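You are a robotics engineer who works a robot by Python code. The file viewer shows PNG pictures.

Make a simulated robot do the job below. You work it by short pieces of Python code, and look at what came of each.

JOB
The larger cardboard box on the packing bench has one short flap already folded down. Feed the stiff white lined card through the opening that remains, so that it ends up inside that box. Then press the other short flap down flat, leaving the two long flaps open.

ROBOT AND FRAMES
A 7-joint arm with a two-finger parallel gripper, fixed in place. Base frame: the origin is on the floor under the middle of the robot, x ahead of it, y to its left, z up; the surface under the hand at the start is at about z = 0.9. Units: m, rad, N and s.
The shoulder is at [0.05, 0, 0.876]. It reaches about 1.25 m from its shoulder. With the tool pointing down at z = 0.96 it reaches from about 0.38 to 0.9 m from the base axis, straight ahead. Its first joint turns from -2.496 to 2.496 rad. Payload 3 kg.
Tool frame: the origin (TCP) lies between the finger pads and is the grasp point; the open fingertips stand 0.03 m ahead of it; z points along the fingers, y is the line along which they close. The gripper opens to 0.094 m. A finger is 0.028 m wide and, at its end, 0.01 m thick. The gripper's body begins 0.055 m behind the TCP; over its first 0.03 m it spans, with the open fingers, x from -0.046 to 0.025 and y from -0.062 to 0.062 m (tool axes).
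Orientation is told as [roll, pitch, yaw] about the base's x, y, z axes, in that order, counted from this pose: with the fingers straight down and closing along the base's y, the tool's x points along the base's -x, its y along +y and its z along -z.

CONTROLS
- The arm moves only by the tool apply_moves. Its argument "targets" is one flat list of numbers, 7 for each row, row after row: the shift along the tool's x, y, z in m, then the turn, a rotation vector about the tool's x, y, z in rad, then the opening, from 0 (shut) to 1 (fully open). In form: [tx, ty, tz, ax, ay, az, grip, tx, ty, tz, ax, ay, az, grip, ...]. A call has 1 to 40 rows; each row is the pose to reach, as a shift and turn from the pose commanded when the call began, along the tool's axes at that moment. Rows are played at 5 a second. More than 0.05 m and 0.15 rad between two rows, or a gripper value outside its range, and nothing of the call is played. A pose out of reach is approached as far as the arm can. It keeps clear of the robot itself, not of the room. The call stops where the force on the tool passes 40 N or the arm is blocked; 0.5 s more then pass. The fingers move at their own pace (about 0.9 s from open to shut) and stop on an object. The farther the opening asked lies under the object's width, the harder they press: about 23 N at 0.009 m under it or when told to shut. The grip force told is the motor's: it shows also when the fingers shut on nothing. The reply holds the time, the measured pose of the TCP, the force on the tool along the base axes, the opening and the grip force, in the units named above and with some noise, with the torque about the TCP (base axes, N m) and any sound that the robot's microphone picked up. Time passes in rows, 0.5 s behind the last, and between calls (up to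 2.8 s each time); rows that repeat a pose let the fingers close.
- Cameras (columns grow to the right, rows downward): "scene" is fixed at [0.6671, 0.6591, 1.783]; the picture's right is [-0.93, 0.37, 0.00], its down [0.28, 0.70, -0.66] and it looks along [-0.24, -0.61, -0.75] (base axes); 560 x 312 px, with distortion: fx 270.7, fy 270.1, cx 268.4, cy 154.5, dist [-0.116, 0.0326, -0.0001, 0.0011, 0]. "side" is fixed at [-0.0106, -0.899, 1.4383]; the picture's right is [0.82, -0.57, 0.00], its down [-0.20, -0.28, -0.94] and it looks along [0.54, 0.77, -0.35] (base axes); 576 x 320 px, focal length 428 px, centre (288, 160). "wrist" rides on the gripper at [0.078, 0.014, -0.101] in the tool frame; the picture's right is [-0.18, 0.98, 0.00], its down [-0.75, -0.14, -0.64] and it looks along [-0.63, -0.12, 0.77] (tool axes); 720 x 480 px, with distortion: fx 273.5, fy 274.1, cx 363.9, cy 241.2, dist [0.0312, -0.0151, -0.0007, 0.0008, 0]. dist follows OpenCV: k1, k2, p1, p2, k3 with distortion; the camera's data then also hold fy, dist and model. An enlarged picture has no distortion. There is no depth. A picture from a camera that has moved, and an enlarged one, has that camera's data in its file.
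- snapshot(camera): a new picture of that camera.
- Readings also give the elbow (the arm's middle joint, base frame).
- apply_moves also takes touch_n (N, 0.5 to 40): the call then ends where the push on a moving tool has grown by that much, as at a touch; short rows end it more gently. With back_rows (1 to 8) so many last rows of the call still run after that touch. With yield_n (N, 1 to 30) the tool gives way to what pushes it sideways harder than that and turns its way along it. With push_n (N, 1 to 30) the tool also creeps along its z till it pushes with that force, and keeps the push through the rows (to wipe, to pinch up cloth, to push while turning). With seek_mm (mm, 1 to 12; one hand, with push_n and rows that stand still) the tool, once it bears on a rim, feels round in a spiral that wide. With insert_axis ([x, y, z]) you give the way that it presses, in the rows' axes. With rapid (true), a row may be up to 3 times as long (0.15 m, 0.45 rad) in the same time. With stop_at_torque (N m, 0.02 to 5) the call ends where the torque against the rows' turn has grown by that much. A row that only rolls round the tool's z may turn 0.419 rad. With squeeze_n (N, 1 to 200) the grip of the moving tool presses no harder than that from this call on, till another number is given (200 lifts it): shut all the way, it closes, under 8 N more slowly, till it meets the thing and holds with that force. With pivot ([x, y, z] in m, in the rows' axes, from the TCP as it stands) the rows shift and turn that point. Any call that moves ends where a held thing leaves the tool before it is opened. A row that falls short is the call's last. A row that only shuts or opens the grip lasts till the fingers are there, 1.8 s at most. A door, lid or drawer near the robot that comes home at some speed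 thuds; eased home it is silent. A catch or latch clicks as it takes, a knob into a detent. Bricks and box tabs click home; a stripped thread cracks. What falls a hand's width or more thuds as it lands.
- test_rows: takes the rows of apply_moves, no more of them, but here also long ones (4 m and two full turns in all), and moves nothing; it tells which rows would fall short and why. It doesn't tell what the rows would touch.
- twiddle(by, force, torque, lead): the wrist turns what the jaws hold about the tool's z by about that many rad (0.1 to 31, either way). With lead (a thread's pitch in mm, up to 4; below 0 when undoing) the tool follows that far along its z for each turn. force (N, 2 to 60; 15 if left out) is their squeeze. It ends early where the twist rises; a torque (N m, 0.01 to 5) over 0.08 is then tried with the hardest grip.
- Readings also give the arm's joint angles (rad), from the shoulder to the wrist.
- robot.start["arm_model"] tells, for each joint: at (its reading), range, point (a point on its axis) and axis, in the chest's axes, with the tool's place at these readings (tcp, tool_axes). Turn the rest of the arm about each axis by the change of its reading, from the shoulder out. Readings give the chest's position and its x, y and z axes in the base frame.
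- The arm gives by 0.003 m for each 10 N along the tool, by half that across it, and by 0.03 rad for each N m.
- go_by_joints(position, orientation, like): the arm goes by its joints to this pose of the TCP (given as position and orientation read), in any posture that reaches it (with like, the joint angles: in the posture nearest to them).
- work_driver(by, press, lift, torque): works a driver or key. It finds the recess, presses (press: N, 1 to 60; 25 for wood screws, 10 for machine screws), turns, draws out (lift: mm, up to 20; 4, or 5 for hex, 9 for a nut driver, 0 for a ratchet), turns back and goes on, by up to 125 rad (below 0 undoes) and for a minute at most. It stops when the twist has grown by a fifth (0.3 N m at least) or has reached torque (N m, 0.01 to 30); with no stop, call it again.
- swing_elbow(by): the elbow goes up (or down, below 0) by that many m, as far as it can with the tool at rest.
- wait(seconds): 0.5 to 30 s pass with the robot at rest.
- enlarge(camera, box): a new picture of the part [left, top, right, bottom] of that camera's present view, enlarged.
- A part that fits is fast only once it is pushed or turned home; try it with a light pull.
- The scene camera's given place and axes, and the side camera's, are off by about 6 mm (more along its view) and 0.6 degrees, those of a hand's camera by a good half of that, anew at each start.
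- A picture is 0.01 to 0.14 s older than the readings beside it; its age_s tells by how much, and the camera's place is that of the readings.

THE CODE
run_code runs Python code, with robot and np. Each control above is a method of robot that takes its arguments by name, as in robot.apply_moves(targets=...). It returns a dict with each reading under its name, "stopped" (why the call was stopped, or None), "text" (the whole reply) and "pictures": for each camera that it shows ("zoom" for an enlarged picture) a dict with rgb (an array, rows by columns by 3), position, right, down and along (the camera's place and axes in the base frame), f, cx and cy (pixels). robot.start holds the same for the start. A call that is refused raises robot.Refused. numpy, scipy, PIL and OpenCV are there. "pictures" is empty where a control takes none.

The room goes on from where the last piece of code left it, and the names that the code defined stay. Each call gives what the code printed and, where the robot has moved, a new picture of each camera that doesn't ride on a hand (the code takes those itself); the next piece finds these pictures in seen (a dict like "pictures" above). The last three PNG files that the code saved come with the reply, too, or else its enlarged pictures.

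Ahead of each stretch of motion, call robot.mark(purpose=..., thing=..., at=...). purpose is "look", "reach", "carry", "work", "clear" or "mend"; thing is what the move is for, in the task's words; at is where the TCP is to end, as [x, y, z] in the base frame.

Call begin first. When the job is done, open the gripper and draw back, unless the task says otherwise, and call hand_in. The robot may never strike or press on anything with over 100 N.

Request:
begin()

```text
The code runs in /workdir/runs/start0.
t: 0.0
position: [0.4674, 0.2417, 1.3171]
orientation: [-0.001, 0.0, 0.0]
wrist_force: [-0.3, 0.1, -0.1]
ft_torque: [0.01, 0.0, 0.02]
gripper_width: 0.0941
grip_force: 0.0
joint angles: [-0.524, 0.059, -0.002, 0.258, 0.002, 0.642, 0.525]
elbow: [0.2335, 0.1049, 1.5503]
chest position: [-0.0008, -0.0012, 0.9609]
chest axes: [[1.0, 0.0, -0.0001], [0.0, 1.0, 0.0], [0.0001, 0.0, 1.0]]
at 0 s; pictures: scene, side
```

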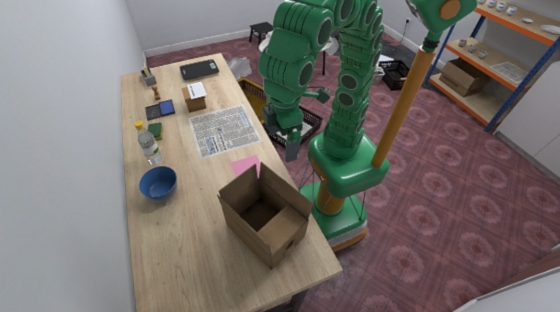

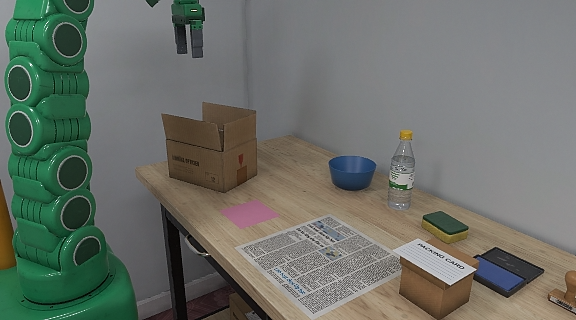

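```python
from PIL import Image
import cv2, json
print({k:(v if k!='pictures' else list(v.keys())) for k,v in robot.start.items()})
def save(p,name,scale=1):
    im=Image.fromarray(p['rgb'])
    if scale!=1: im=im.resize((im.width*scale,im.height*scale),Image.LANCZOS)
    im.save(name)
def info(p): return {k:(v if k!='rgb' else v.shape) for k,v in p.items()}
z1=robot.enlarge(camera='scene',box=[200,145,340,285])['pictures']['zoom']
z2=robot.enlarge(camera='side',box=[145,85,275,205])['pictures']['zoom']
z3=robot.enlarge(camera='side',box=[380,220,500,320])['pictures']['zoom']
for z in (z1,z2,z3): print(info(z))
save(z1,'z1.png');save(z2,'z2.png');save(z3,'z3.png')
```

```text
{'stopped': None, 'text': 't: 0.0\nposition: [0.4674, 0.2417, 1.3171]\norientation: [-0.001, 0.0, 0.0]\nwrist_force: [-0.3, 0.1, -0.1]\nft_torque: [0.01, 0.0, 0.02]\ngripper_width: 0.0941\ngrip_force: 0.0\njoint angles: [-0.524, 0.059, -0.002, 0.258, 0.002, 0.642, 0.525]\nelbow: [0.2335, 0.1049, 1.5503]\nchest position: [-0.0008, -0.0012, 0.9609]\nchest axes: [[1.0, 0.0, -0.0001], [0.0, 1.0, 0.0], [0.0001, 0.0, 1.0]]', 't': 0.0, 'position': [0.4674, 0.2417, 1.3171], 'orientation': [-0.001, 0.0, 0.0], 'wrist_force': [-0.3, 0.1, -0.1], 'ft_torque': [0.01, 0.0, 0.02], 'gripper_width': 0.0941, 'grip_force': 0.0, 'joint angles': [-0.524, 0.059, -0.002, 0.258, 0.002, 0.642, 0.525], 'elbow': [0.2335, 0.1049, 1.5503], 'chest position': [-0.0008, -0.0012, 0.9609], 'chest axes': [[1.0, 0.0, -0.0001], [0.0, 1.0, 0.0], [0.0001, 0.0, 1.0]], 'pictures': ['scene', 'wrist', 'side'], 'arm_model': {'at': [-0.5236, 0.06004, -0.00105, 0.25918, 0.00227, 0.64158, 0.52465], 'range': [[-2.46091, 2.46091], [-0.41888, 0.64577], [-0.62832, 0.62832], [-0.29671, 0.64577], [-2.86234, 2.86234], [-0.68068, 0.68068], [-3.00197, 3.00197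]], 'point': [[0.05, 0.0, -0.0848], [0.0627, 0.0073, 0.1631], [0.0881, 0.022, 0.3241], [0.2341, 0.1071, 0.5884], [0.3005, 0.1455, 0.6168], [0.4669, 0.2418, 0.552], [0.4669, 0.2418, 0.492]], 'axis': [[0.0001, 0.0, -1.0], [-1.4998, 2.5982, 0.0001], [1.7041, 0.9837, -0.3585], [-2.0011, 3.4635, -0.0085], [0.8118, 0.4699, 0.3468], [-1.5029, 2.5964, 0.0], [0.0, 0.0, -1.0]], 'slides': [False, False, False, False, False, False, False], 'tcp': [0.4669, 0.2418, 0.357], 'tool_axes': [[-1.0, 0.0, 0.0], [0.0, 1.0, 0.0], [0.0, 0.0, -1.0]]}}
{'position': array([0.6671, 0.6591, 1.783 ]), 'right': array([-0.9296,  0.3685,  0.    ]), 'down': array([ 0.2781,  0.7016, -0.656 ]), 'along': array([-0.2417, -0.6098, -0.7548]), 'f': 581.6, 'cx': 276.6, 'cy': 20.6, 'age_s': 0.063, 'rgb': (312, 560, 3)}
{'position': array([-0.0106, -0.899 ,  1.4383]), 'right': array([ 0.8182, -0.575 ,  0.    ]), 'down': array([-0.1998, -0.2844, -0.9377]), 'along': array([ 0.5391,  0.7672, -0.3476]), 'f': 1141.7, 'cx': 496.0, 'cy': 200.0, 'age_s': 0.051, 'rgb': (320, 576, 3)}
{'position': array([-0.0106, -0.899 ,  1.4383]), 'right': array([ 0.8182, -0.575 ,  0.    ]), 'down': array([-0.1998, -0.2844, -0.9377]), 'along': array([ 0.5391,  0.7672, -0.3476]), 'f': 1370.1, 'cx': -198.4, 'cy': -192.0, 'age_s': 0.051, 'rgb': (320, 576, 3)}
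at 0 s; pictures: z1.png, z2.png, z3.png
```

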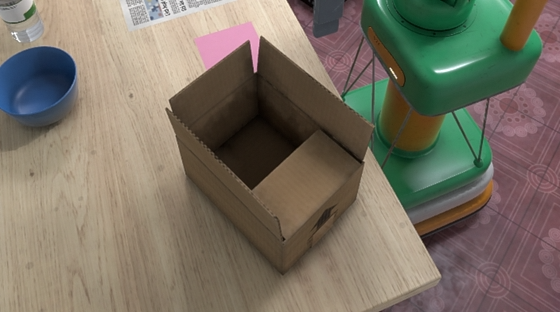

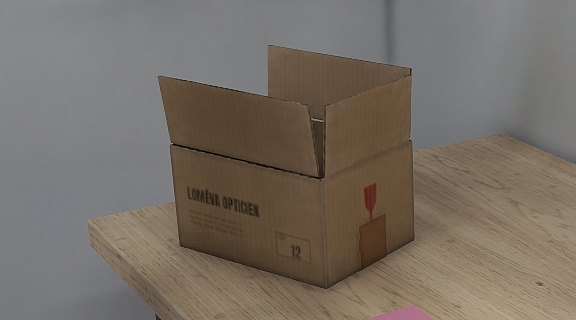

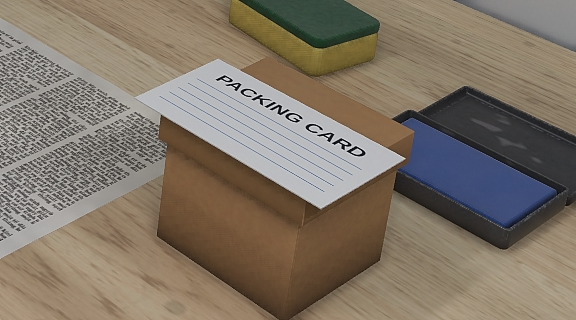

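```python
z4=robot.enlarge(camera='scene',box=[170,70,222,122])['pictures']['zoom']
z5=robot.enlarge(camera='scene',box=[210,160,320,275])['pictures']['zoom']
w0=robot.snapshot(camera='wrist')['pictures']['wrist']
for z in (z4,z5,w0): print(info(z))
print(info(robot.start['pictures']['scene']))
save(z4,'z4.png',2);save(z5,'z5.png',2);save(w0,'w0.png',2)
```

```text
{'position': array([0.6671, 0.6591, 1.783 ]), 'right': array([-0.9296,  0.3685,  0.    ]), 'down': array([ 0.2781,  0.7016, -0.656 ]), 'along': array([-0.2417, -0.6098, -0.7548]), 'f': 1554.7, 'cx': 704.6, 'cy': 499.8, 'age_s': 0.063, 'rgb': (312, 560, 3)}
{'position': array([0.6671, 0.6591, 1.783 ]), 'right': array([-0.9296,  0.3685,  0.    ]), 'down': array([ 0.2781,  0.7016, -0.656 ]), 'along': array([-0.2417, -0.6098, -0.7548]), 'f': 710.7, 'cx': 289.5, 'cy': -14.7, 'age_s': 0.063, 'rgb': (312, 560, 3)}
{'position': array([0.3918, 0.2568, 1.4189]), 'right': array([ 1.831e-01,  9.831e-01, -4.000e-04]), 'down': array([ 0.7531, -0.14  ,  0.6428]), 'along': array([ 0.632 , -0.118 , -0.7659]), 'f': 273.5, 'cx': 363.9, 'cy': 241.2, 'fy': 274.1, 'dist': array([ 0.0312, -0.0151, -0.0007,  0.0008,  0.    ]), 'model': 'radial', 'age_s': 0.028, 'rgb': (480, 720, 3)}
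{'position': array([0.6671, 0.6591, 1.783 ]), 'right': array([-0.9296,  0.3685,  0.    ]), 'down': array([ 0.2781,  0.7016, -0.656 ]), 'along': array([-0.2417, -0.6098, -0.7548]), 'f': 270.7, 'cx': 268.4, 'cy': 154.5, 'fy': 270.1, 'dist': array([-1.16e-01,  3.26e-02, -1.00e-04,  1.10e-03,  0.00e+00]), 'model': 'radial', 'age_s': 0.063, 'rgb': (312, 560, 3)}
at 0 s; pictures: z4.png, z5.png, w0.png
```

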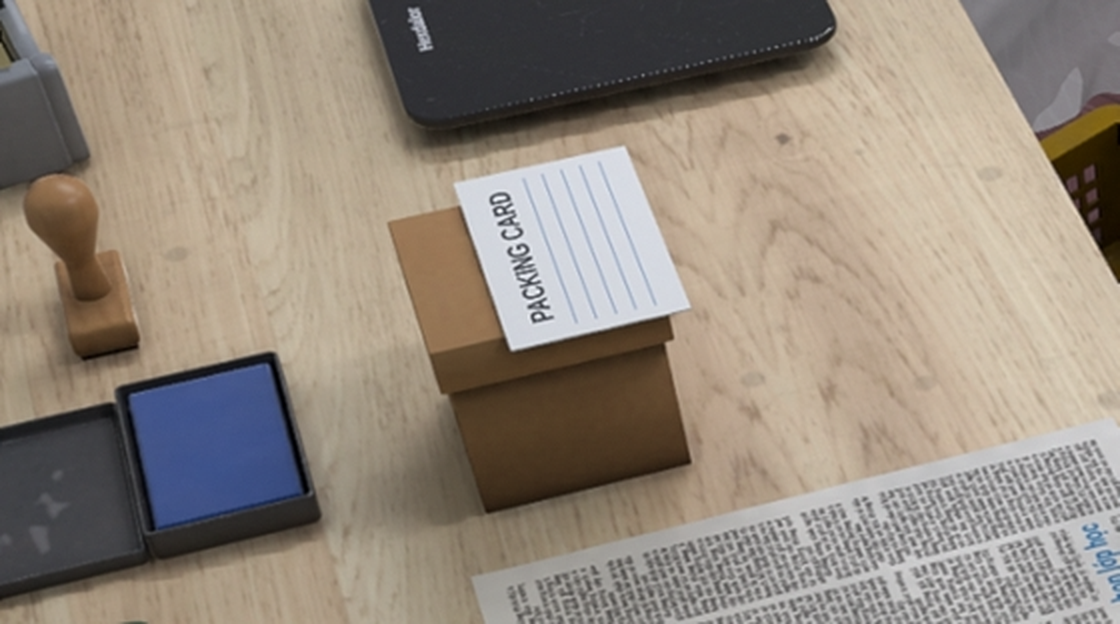

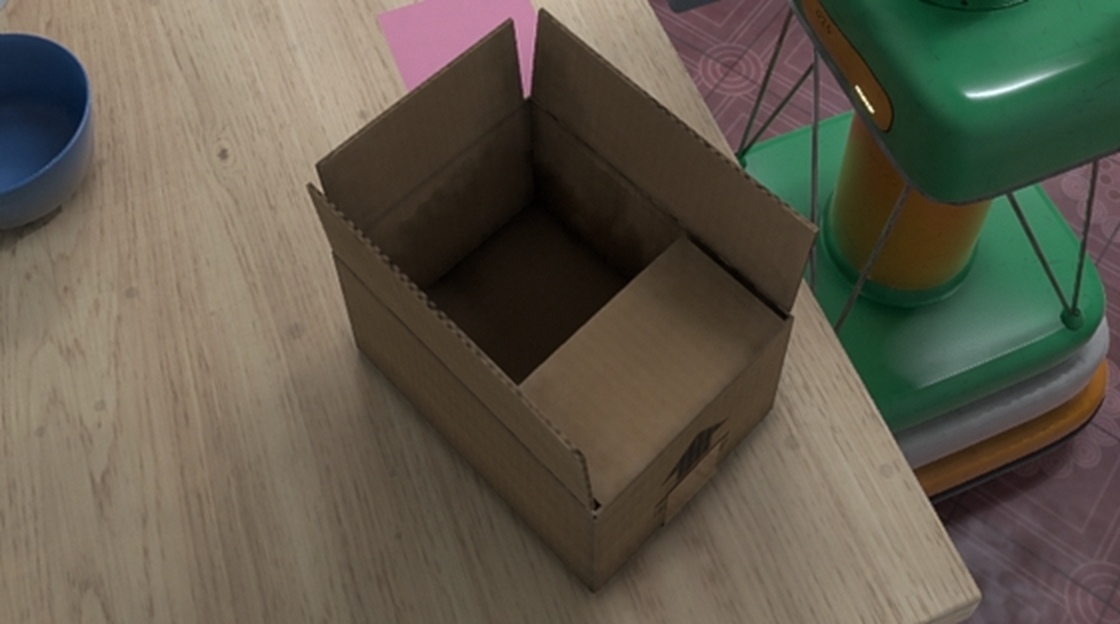

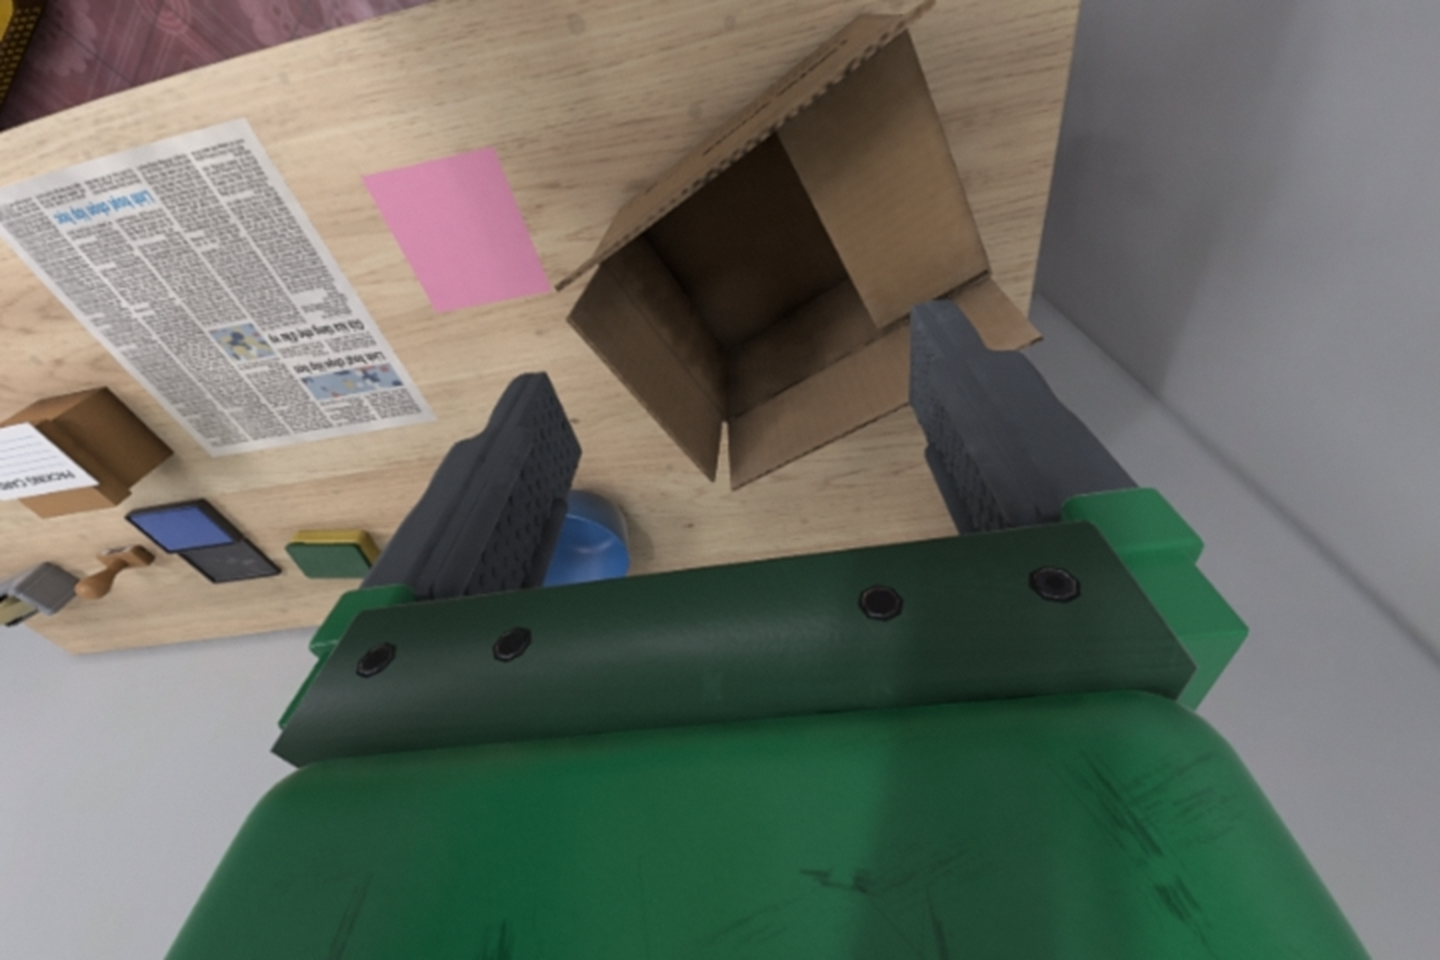

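```python
from scipy.spatial.transform import Rotation as Rot
def ray(p,u,v):
    if 'dist' in p and p['dist'] is not None:
        K=np.array([[p['f'],0,p['cx']],[0,p.get('fy',p['f']),p['cy']],[0,0,1.]])
        x,y=cv2.undistortPoints(np.array([[[u,v]]],float),K,np.array(p['dist'],float))[0,0]
    else:
        x=(u-p['cx'])/p['f']; y=(v-p['cy'])/p['f']
    d=x*np.array(p['right'])+y*np.array(p['down'])+np.array(p['along'])
    return np.array(p['position']),d/np.linalg.norm(d)
def tri(*rs):
    A=np.zeros((3,3));b=np.zeros(3)
    for o,d in rs:
        M=np.eye(3)-np.outer(d,d);A+=M;b+=M@o
    X=np.linalg.solve(A,b)
    return X,[float(np.round(np.linalg.norm(np.cross(X-o,d)),4)) for o,d in rs]
def onz(r,z):
    o,d=r; return o+d*(z-o[2])/d[2]
def proj(p,X):
    X=np.atleast_2d(X)-np.array(p['position'])
    c=np.stack([X@np.array(p['right']),X@np.array(p['down']),X@np.array(p['along'])],1)
    K=np.array([[p['f'],0,p['cx']],[0,p.get('fy',p['f']),p['cy']],[0,0,1.]])
    d=np.array(p['dist'],float) if 'dist' in p else np.zeros(5)
    return cv2.projectPoints(c,np.zeros(3),np.zeros(3),K,d)[0][:,0]
np.set_printoptions(precision=4,suppress=True)
for n,a,b in [('A',(454,183),(405,160)),('B',(625,147),(320,209)),('C',(690,308),(135,97)),('D',(511,350),(218,59)),('lid+x-y',(388,221),(414,131)),('lid+x+y',(430,353),(266,57)),('bot-x+y',(690,462),(157,236)),('lidlow-x+y',(672,339),(160,140))]:
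    print(n,*tri(ray(z4,a[0]/2,a[1]/2),ray(z3,*b)))
print('box')
for n,a,b,c in [('long near top -y',(541,9),(308,105),(557,290)),('long near top +y',(817,230),(159,76),(933,3)),('short top near',(511,19),(326,105),(568,319)),('short top far',(317,165),(411,75),(714,482)),('long far top -y',(308,184),(411,68),(732,489)),('long far top +y',(581,452),(268,45),(1041,339)),('rim near -y',(529,98),(322,178),(600,264)),('rim far -y',(336,252),(411,141),(725,420)),('rim near +y',(792,316),(171,145),(907,30))]:
    print(n,*tri(ray(z5,a[0]/2,a[1]/2),ray(z2,*b),ray(w0,c[0]/2,c[1]/2)))
print('rim far +y',*tri(ray(z5,596/2,514/2),ray(w0,989/2,272/2)))
print('bot near +y',*tri(ray(z5,773/2,408/2),ray(z2,180,246)))
print('bot far -y',*tri(ray(z5,357/2,345/2),ray(z2,414,239)))
print('flap edge near',*tri(ray(z5,685/2,236/2),ray(w0,777/2,132/2)))
z6=robot.enlarge(camera='side',box=[388,230,484,290])['pictures']['zoom']
z7=robot.enlarge(camera='wrist',box=[0,170,120,280])['pictures']['zoom']
print(info(z6),info(z7))
save(z6,'z6.png',2);save(z7,'z7.png',2); save(robot.start['pictures']['scene'],'sc.png',3)
```

```text
A [ 0.6276 -0.5673  0.9955] [0.0001, 0.0001]
B [ 0.5525 -0.5669  0.9953] [0.0003, 0.0003]
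C [ 0.5528 -0.4398  0.9968] [0.0, 0.0]
D [ 0.6275 -0.4396  0.9967] [0.0004, 0.0004]
lid+x-y [ 0.6592 -0.5527  0.9939] [0.0003, 0.0003]
lid+x+y [ 0.6584 -0.4527  0.9942] [0.0001, 0.0001]
bot-x+y [ 0.5642 -0.4581  0.9047] [0.0007, 0.0007]
lidlow-x+y [ 0.561  -0.455   0.9725] [0.0004, 0.0004]
box
long near top -y [0.4864 0.1441 1.1205] [0.0012, 0.001, 0.0004]
long near top +y [0.4024 0.3407 1.1217] [0.0024, 0.0041, 0.0022]
short top near [0.5051 0.1424 1.1174] [0.0012, 0.0006, 0.0012]
short top far [0.6413 0.2001 1.117 ] [0.0003, 0.0019, 0.002]
long far top -y [0.6486 0.2125 1.1207] [0.0009, 0.0028, 0.0032]
long far top +y [0.564  0.4084 1.124 ] [0.0027, 0.0027, 0.0015]
rim near -y [0.4992 0.1476 1.0381] [0.001, 0.0012, 0.0015]
rim far -y [0.6433 0.2077 1.0357] [0.0005, 0.0019, 0.0021]
rim near +y [0.4115 0.3484 1.0392] [0.0018, 0.0048, 0.0039]
rim far +y [0.5574 0.4085 1.034 ] [0.0008, 0.0008]
bot near +y [0.4071 0.3473 0.9125] [0.0026, 0.0026]
bot far -y [0.6451 0.2066 0.9129] [0.0003, 0.0003]
flap edge near [0.4475 0.2757 1.0383] [0.0004, 0.0004]
{'position': array([-0.0106, -0.899 ,  1.4383]), 'right': array([ 0.8182, -0.575 ,  0.    ]), 'down': array([-0.1998, -0.2844, -0.9377]), 'along': array([ 0.5391,  0.7672, -0.3476]), 'f': 2283.5, 'cx': -501.3, 'cy': -373.3, 'age_s': 0.051, 'rgb': (320, 576, 3)} {'position': array([0.3918, 0.2568, 1.4189]), 'right': array([ 0.1831,  0.9831, -0.0004]), 'down': array([ 0.7531, -0.14  ,  0.6428]), 'along': array([ 0.632 , -0.118 , -0.7659]), 'f': 1207.7, 'cx': 1656.3, 'cy': 310.5, 'age_s': 0.028, 'rgb': (482, 720, 3)}
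at 0 s; pictures: z6.png, z7.png, sc.png
```

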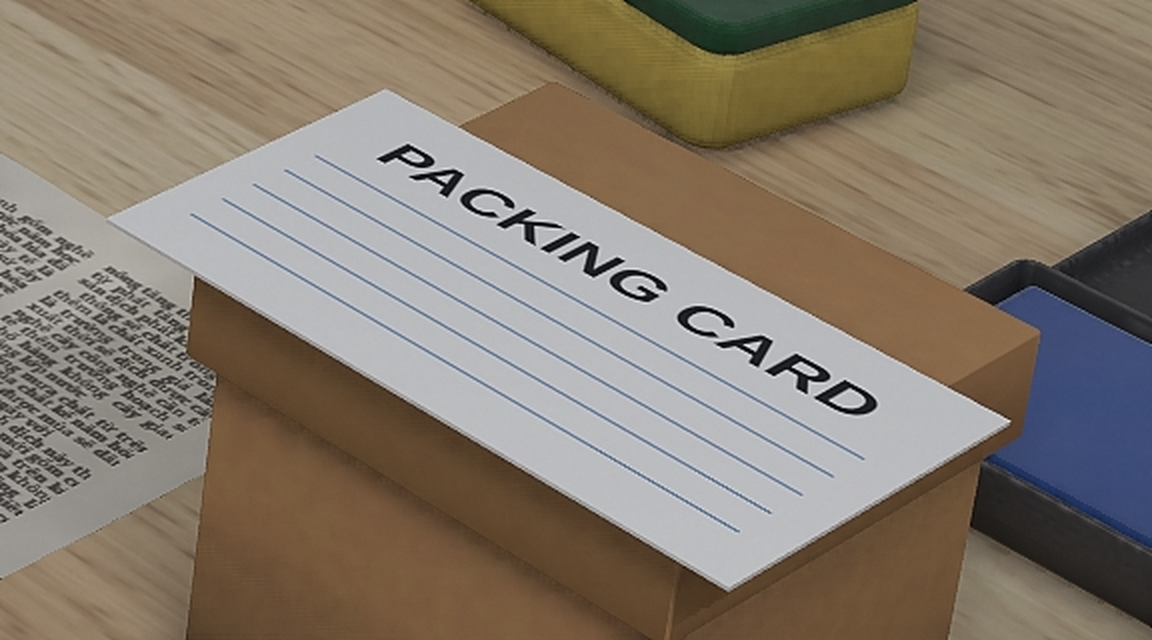

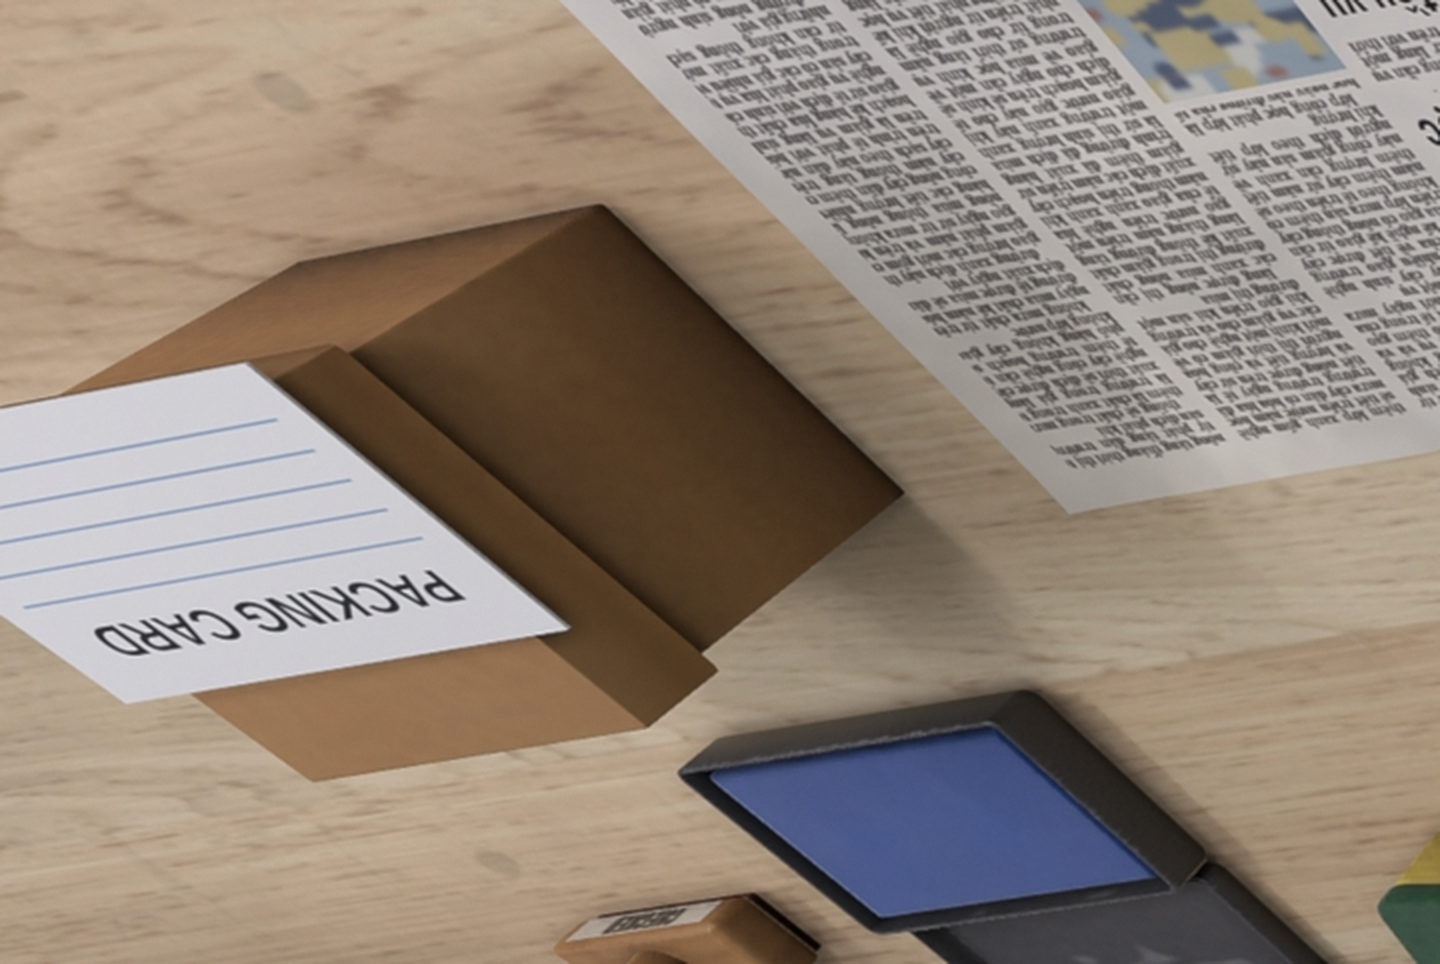

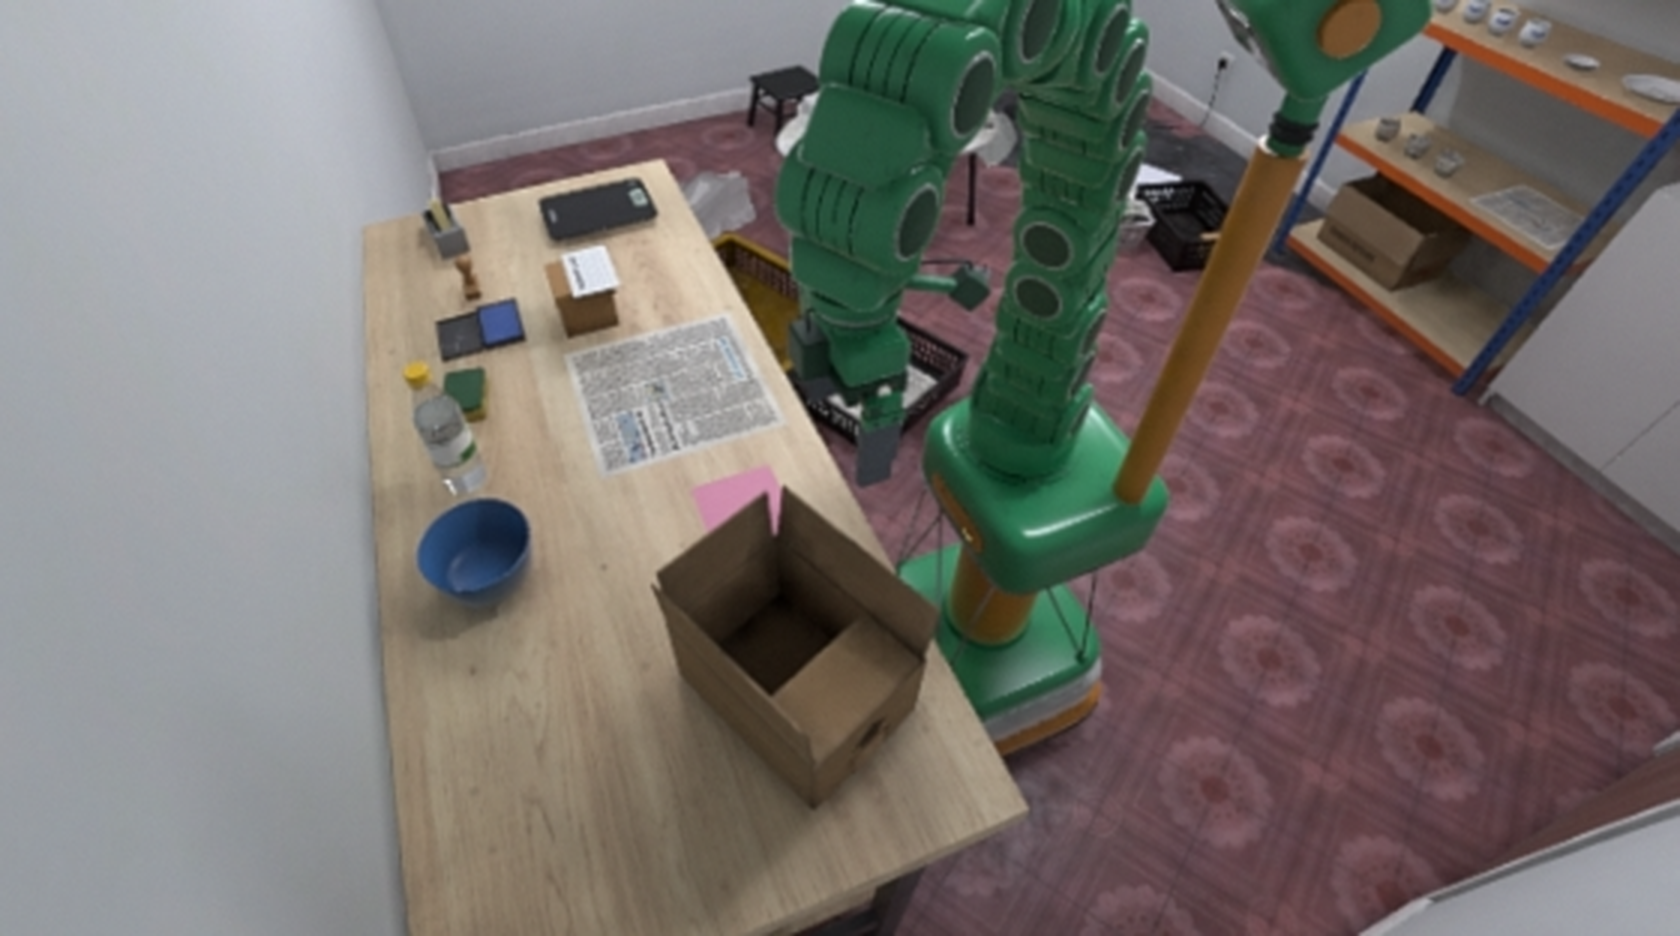

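```python
h1=robot.enlarge(camera='scene',box=[245,60,345,170])['pictures']['zoom']
h2=robot.enlarge(camera='side',box=[120,0,240,66])['pictures']['zoom']
R0=np.array([[-1,0,0],[0,1,0],[0,0,-1.]]).T
def RofO(o): return Rot.from_euler('xyz',o).as_matrix()@R0
def OofR(R): return Rot.from_matrix(R@R0.T).as_euler('xyz')
P=np.array(robot.start['position']);R=RofO(robot.start['orientation'])
pts=[P+R@np.array(t) for t in [(0,0,0),(0,0.047,0.03),(0,-0.047,0.03),(0.078,0.014,-0.101),(-0.046,0.062,-0.055),(0.025,0.062,-0.055),(-0.046,-0.062,-0.055),(0.025,-0.062,-0.055),(0,0,-0.135),(0,0,-0.195)]]
def draw(p,pts,name,s=2):
    im=cv2.resize(p['rgb'],None,fx=s,fy=s,interpolation=cv2.INTER_CUBIC).copy()
    for i,q in enumerate(proj(p,np.array(pts))):
        c=(int(round((q[0]+.5)*s-.5)),int(round((q[1]+.5)*s-.5)))
        cv2.circle(im,c,3,(255,0,0),1);cv2.putText(im,str(i),(c[0]+4,c[1]-4),0,0.45,(255,255,0),1)
    Image.fromarray(im).save(name)
draw(h1,pts,'h1.png',3);draw(h2,pts,'h2.png')
```

```text
at 0 s; pictures: h1.png, h2.png
```

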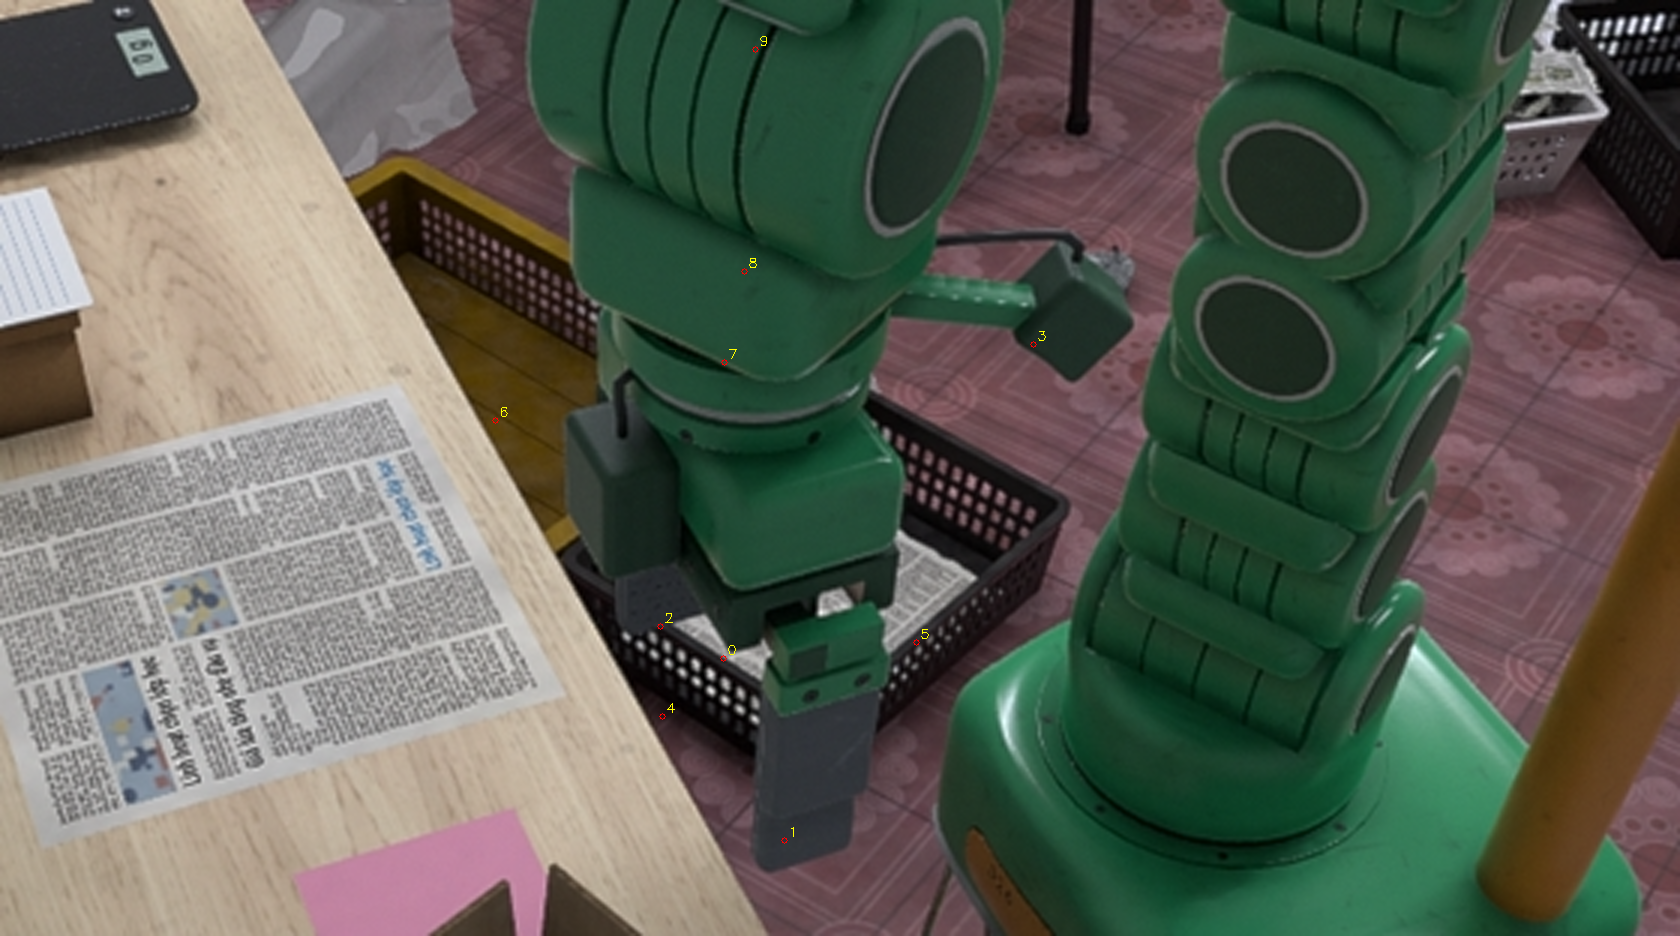

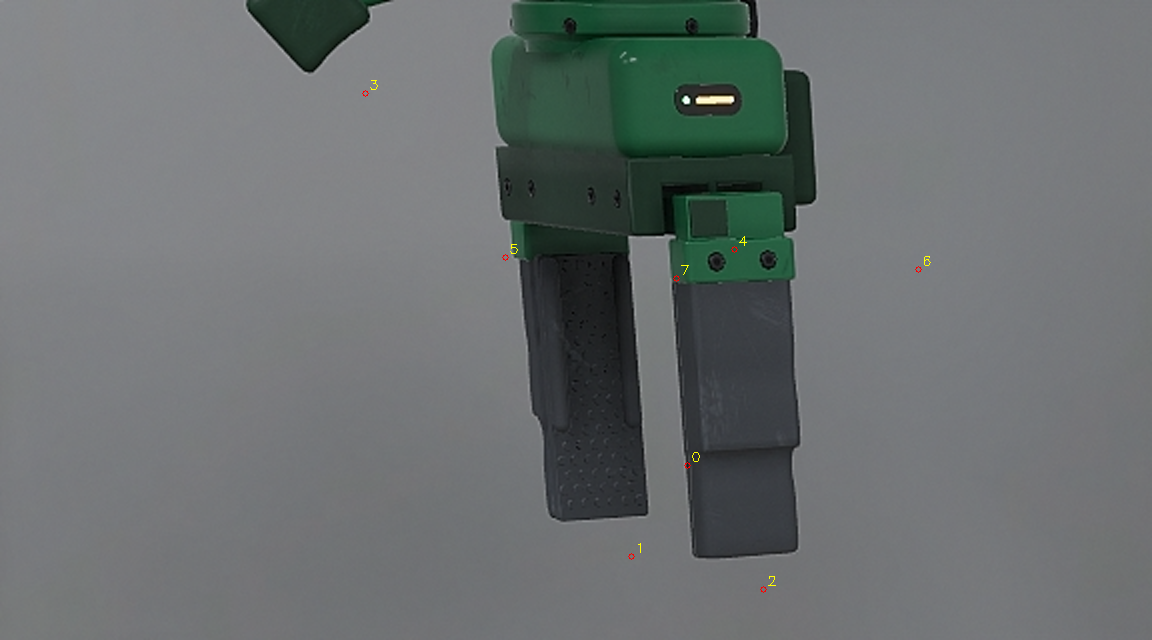

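```python
from scipy.spatial.transform import Slerp
from scipy.interpolate import CubicSpline, PchipInterpolator
cmdP=np.array([0.4672,0.2417,1.3172]);cmdR=RofO([0,0,0])
def rows_of(poses,P0=None,Rr=None):
    P0=cmdP if P0 is None else P0; Rr=cmdR if Rr is None else Rr
    out=[]
    for p,R,g in poses:
        out+=list(Rr.T@(np.array(p)-P0))+list(Rot.from_matrix(Rr.T@R).as_rotvec())+[float(g)]
    return [float(x) for x in out]
def bez(ctrl,s):
    c=[np.array(x,float) for x in ctrl]
    while len(c)>1: c=[(1-s)*a+s*b for a,b in zip(c[:-1],c[1:])]
    return c[0]
def slerp(Ra,Rb,s): return Ra@Rot.from_rotvec(s*Rot.from_matrix(Ra.T@Rb).as_rotvec()).as_matrix()
def ease(n,a=0.2):
    t=(np.arange(n)+.5)/n; v=np.minimum(1,np.minimum(t,1-t)/a); s=np.cumsum(v); return s/s[-1]
def steps(poses):
    pp=[(cmdP,cmdR,0)]+list(poses)
    return max(np.linalg.norm(a[0]-b[0]) for a,b in zip(pp[:-1],pp[1:])),max(Rot.from_matrix(a[1].T@b[1]).magnitude() for a,b in zip(pp[:-1],pp[1:]))
sc=robot.start['pictures']['scene'];sd=robot.start['pictures']['side']
print('bottle cap',tri(ray(sc,417/3,372/3),ray(sd,406,133)))
print('bowl',tri(ray(sc,474/3,545/3),ray(sd,352,164)))
Rg=RofO([-np.pi/2,0,0])
ctrl=[cmdP,[0.56,0.0,1.33],[0.59,-0.30,1.2],[0.59,-0.35,1.03]]
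path=[(bez(ctrl,s),slerp(cmdR,Rg,s),1-0.6*s) for s in ease(22)]
print(steps(path))
r=robot.test_rows(targets=rows_of(path+[([0.59,-0.42,0.995],Rg,0.4)]))
print(r)
```

```text
bottle cap (array([ 0.8499, -0.2025,  1.1162]), [0.003, 0.003])
bowl (array([ 0.8401, -0.021 ,  0.9765]), [0.0023, 0.0023])
(np.float64(0.045057827613876396), 0.0890657711069272)
{'stopped': None, 'text': 'every row is in reach', 'every row is in reach': '', 'pictures': {}}
at 0 s; pictures: scene, side
```

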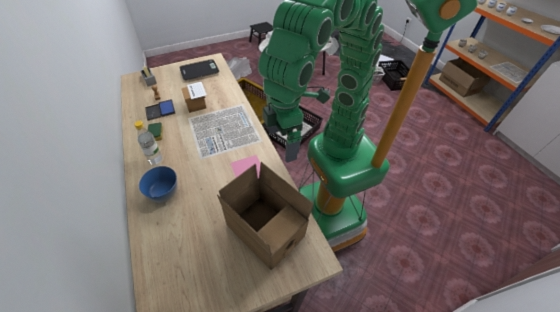

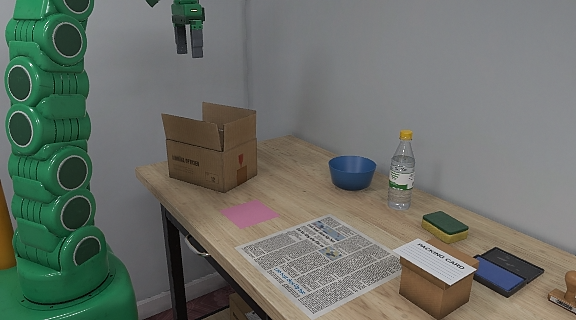

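```python
def play(poses,**kw):
    global cmdP,cmdR,last
    r=robot.apply_moves(targets=rows_of(poses),**kw)
    last=r
    if r['stopped'] is None:
        cmdP=np.array(poses[-1][0],float);cmdR=poses[-1][1]
    else:
        cmdP=np.array(r['position']);cmdR=RofO(r['orientation'])
    print(r['stopped'],'|',r['text'].split('chest position')[0].replace('\n','; '), r['text'].split('chest axes')[-1].split('\n')[1:])
    return r
ctrl=[cmdP,[0.55,0.02,1.33],[0.59,-0.24,1.10],[0.59,-0.355,1.015]]
path=[(bez(ctrl,s),slerp(cmdR,Rg,s),1-0.6*s) for s in ease(22)]
print(steps(path), robot.test_rows(targets=rows_of(path))['text'])
robot.mark(purpose='reach',thing='stiff white lined card',at=[0.59,-0.42,0.995])
r=play(path)
w1=robot.snapshot(camera='wrist')['pictures']['wrist'];r1=r
print(info(w1));save(w1,'w1.png',2)
```

```text
(np.float64(0.04381619791483529), 0.0890657711069272) every row is in reach
None | t: 4.9; position: [0.5906, -0.3545, 1.0162]; orientation: [-1.57, -0.004, -0.004]; wrist_force: [-0.3, 0.0, -0.9]; ft_torque: [-0.04, -0.04, -0.01]; gripper_width: 0.0392; grip_force: 0.0; joint angles: [0.417, 0.236, -0.504, 0.471, -0.946, 0.353, 1.019]; elbow: [0.4791, 0.0534, 1.1979]; joints allow a turn about the tool's z of: [2.094, -4.189];  []
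{'position': array([ 0.5137, -0.2536,  1.0019]), 'right': array([ 0.186 ,  0.0018, -0.9826]), 'down': array([0.7561, 0.6383, 0.1443]), 'along': array([ 0.6275, -0.7698,  0.1173]), 'f': 273.5, 'cx': 363.9, 'cy': 241.2, 'fy': 274.1, 'dist': array([ 0.0312, -0.0151, -0.0007,  0.0008,  0.    ]), 'model': 'radial', 'age_s': 0.03, 'rgb': (480, 720, 3)}
at 5 s; pictures: scene, side, w1.png
```

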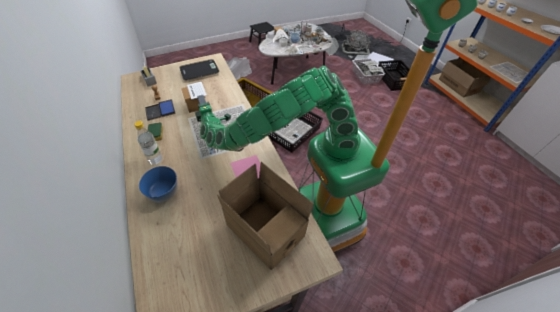

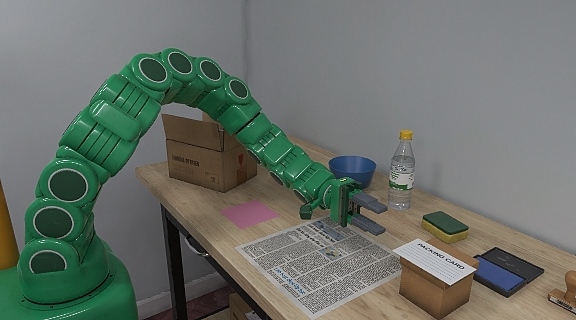

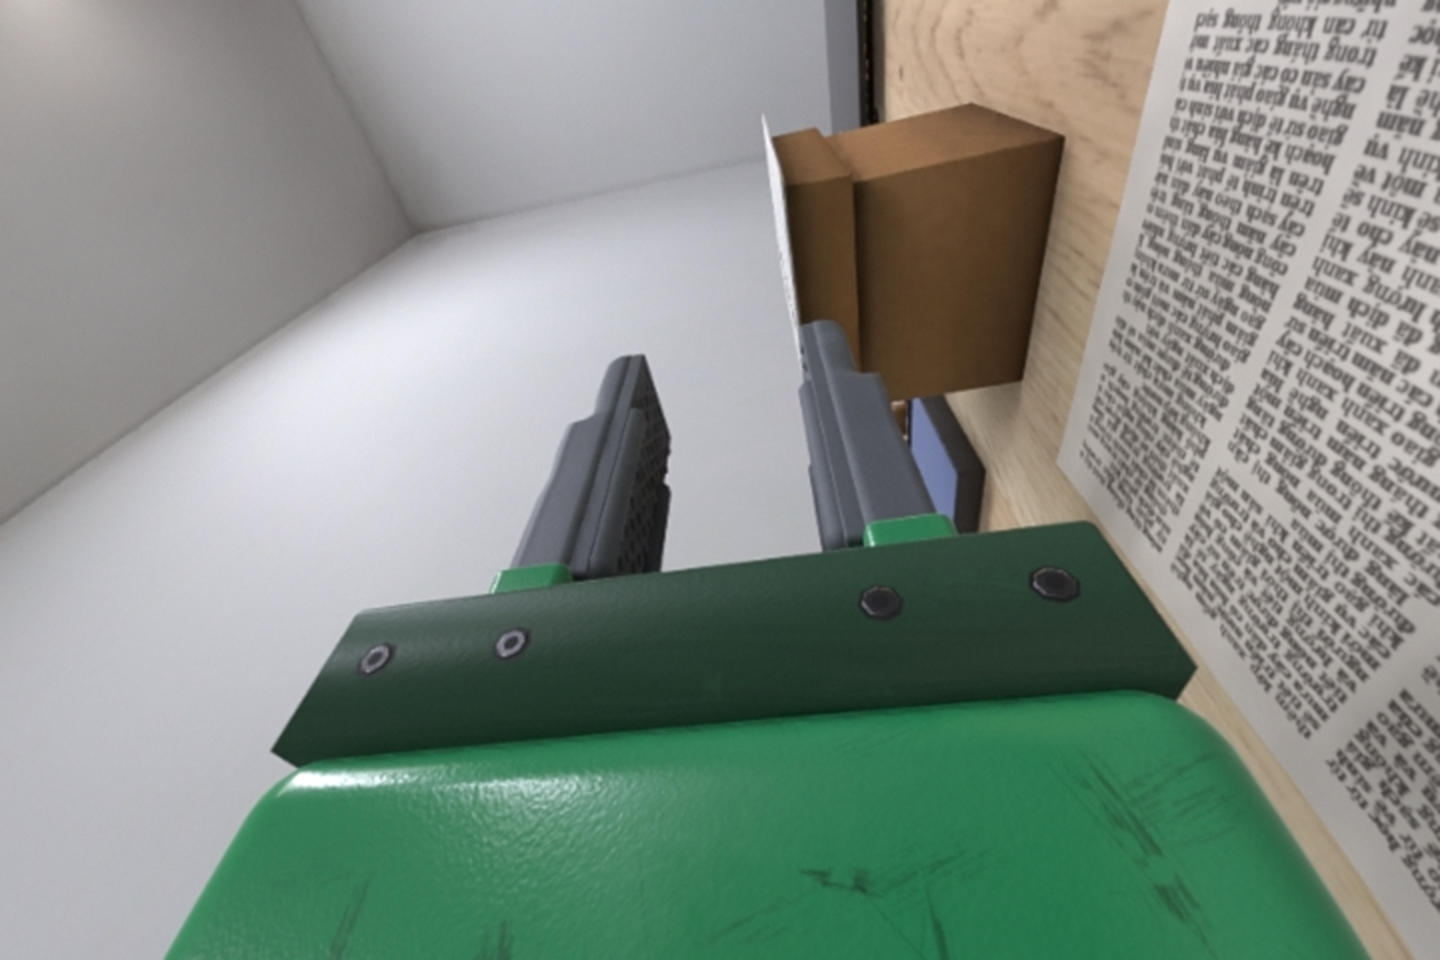

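```python
e1=robot.enlarge(camera='side',box=[350,190,494,290])['pictures']['zoom']
e2=robot.enlarge(camera='scene',box=[172,76,224,128])['pictures']['zoom']
e3=robot.enlarge(camera='wrist',box=[270,40,560,240])['pictures']['zoom']
for z in (e1,e2,e3): print(info(z))
save(e1,'e1.png',3);save(e2,'e2.png',3);save(e3,'e3.png',2)
```

```text
{'position': array([-0.0106, -0.899 ,  1.4383]), 'right': array([ 0.8182, -0.575 ,  0.    ]), 'down': array([-0.1998, -0.2844, -0.9377]), 'along': array([ 0.5391,  0.7672, -0.3476]), 'f': 1370.1, 'cx': -140.8, 'cy': -96.0, 'age_s': 0.086, 'rgb': (320, 576, 3)}
{'position': array([0.6671, 0.6591, 1.783 ]), 'right': array([-0.9296,  0.3685,  0.    ]), 'down': array([ 0.2781,  0.7016, -0.656 ]), 'along': array([-0.2417, -0.6098, -0.7548]), 'f': 1562.7, 'cx': 694.2, 'cy': 465.5, 'age_s': 0.099, 'rgb': (312, 560, 3)}
{'position': array([ 0.5137, -0.2536,  1.0019]), 'right': array([ 0.186 ,  0.0018, -0.9826]), 'down': array([0.7561, 0.6383, 0.1443]), 'along': array([ 0.6275, -0.7698,  0.1173]), 'f': 670.1, 'cx': 237.6, 'cy': 484.7, 'age_s': 0.03, 'rgb': (482, 720, 3)}
at 5 s; pictures: e1.png, e2.png, e3.png
```

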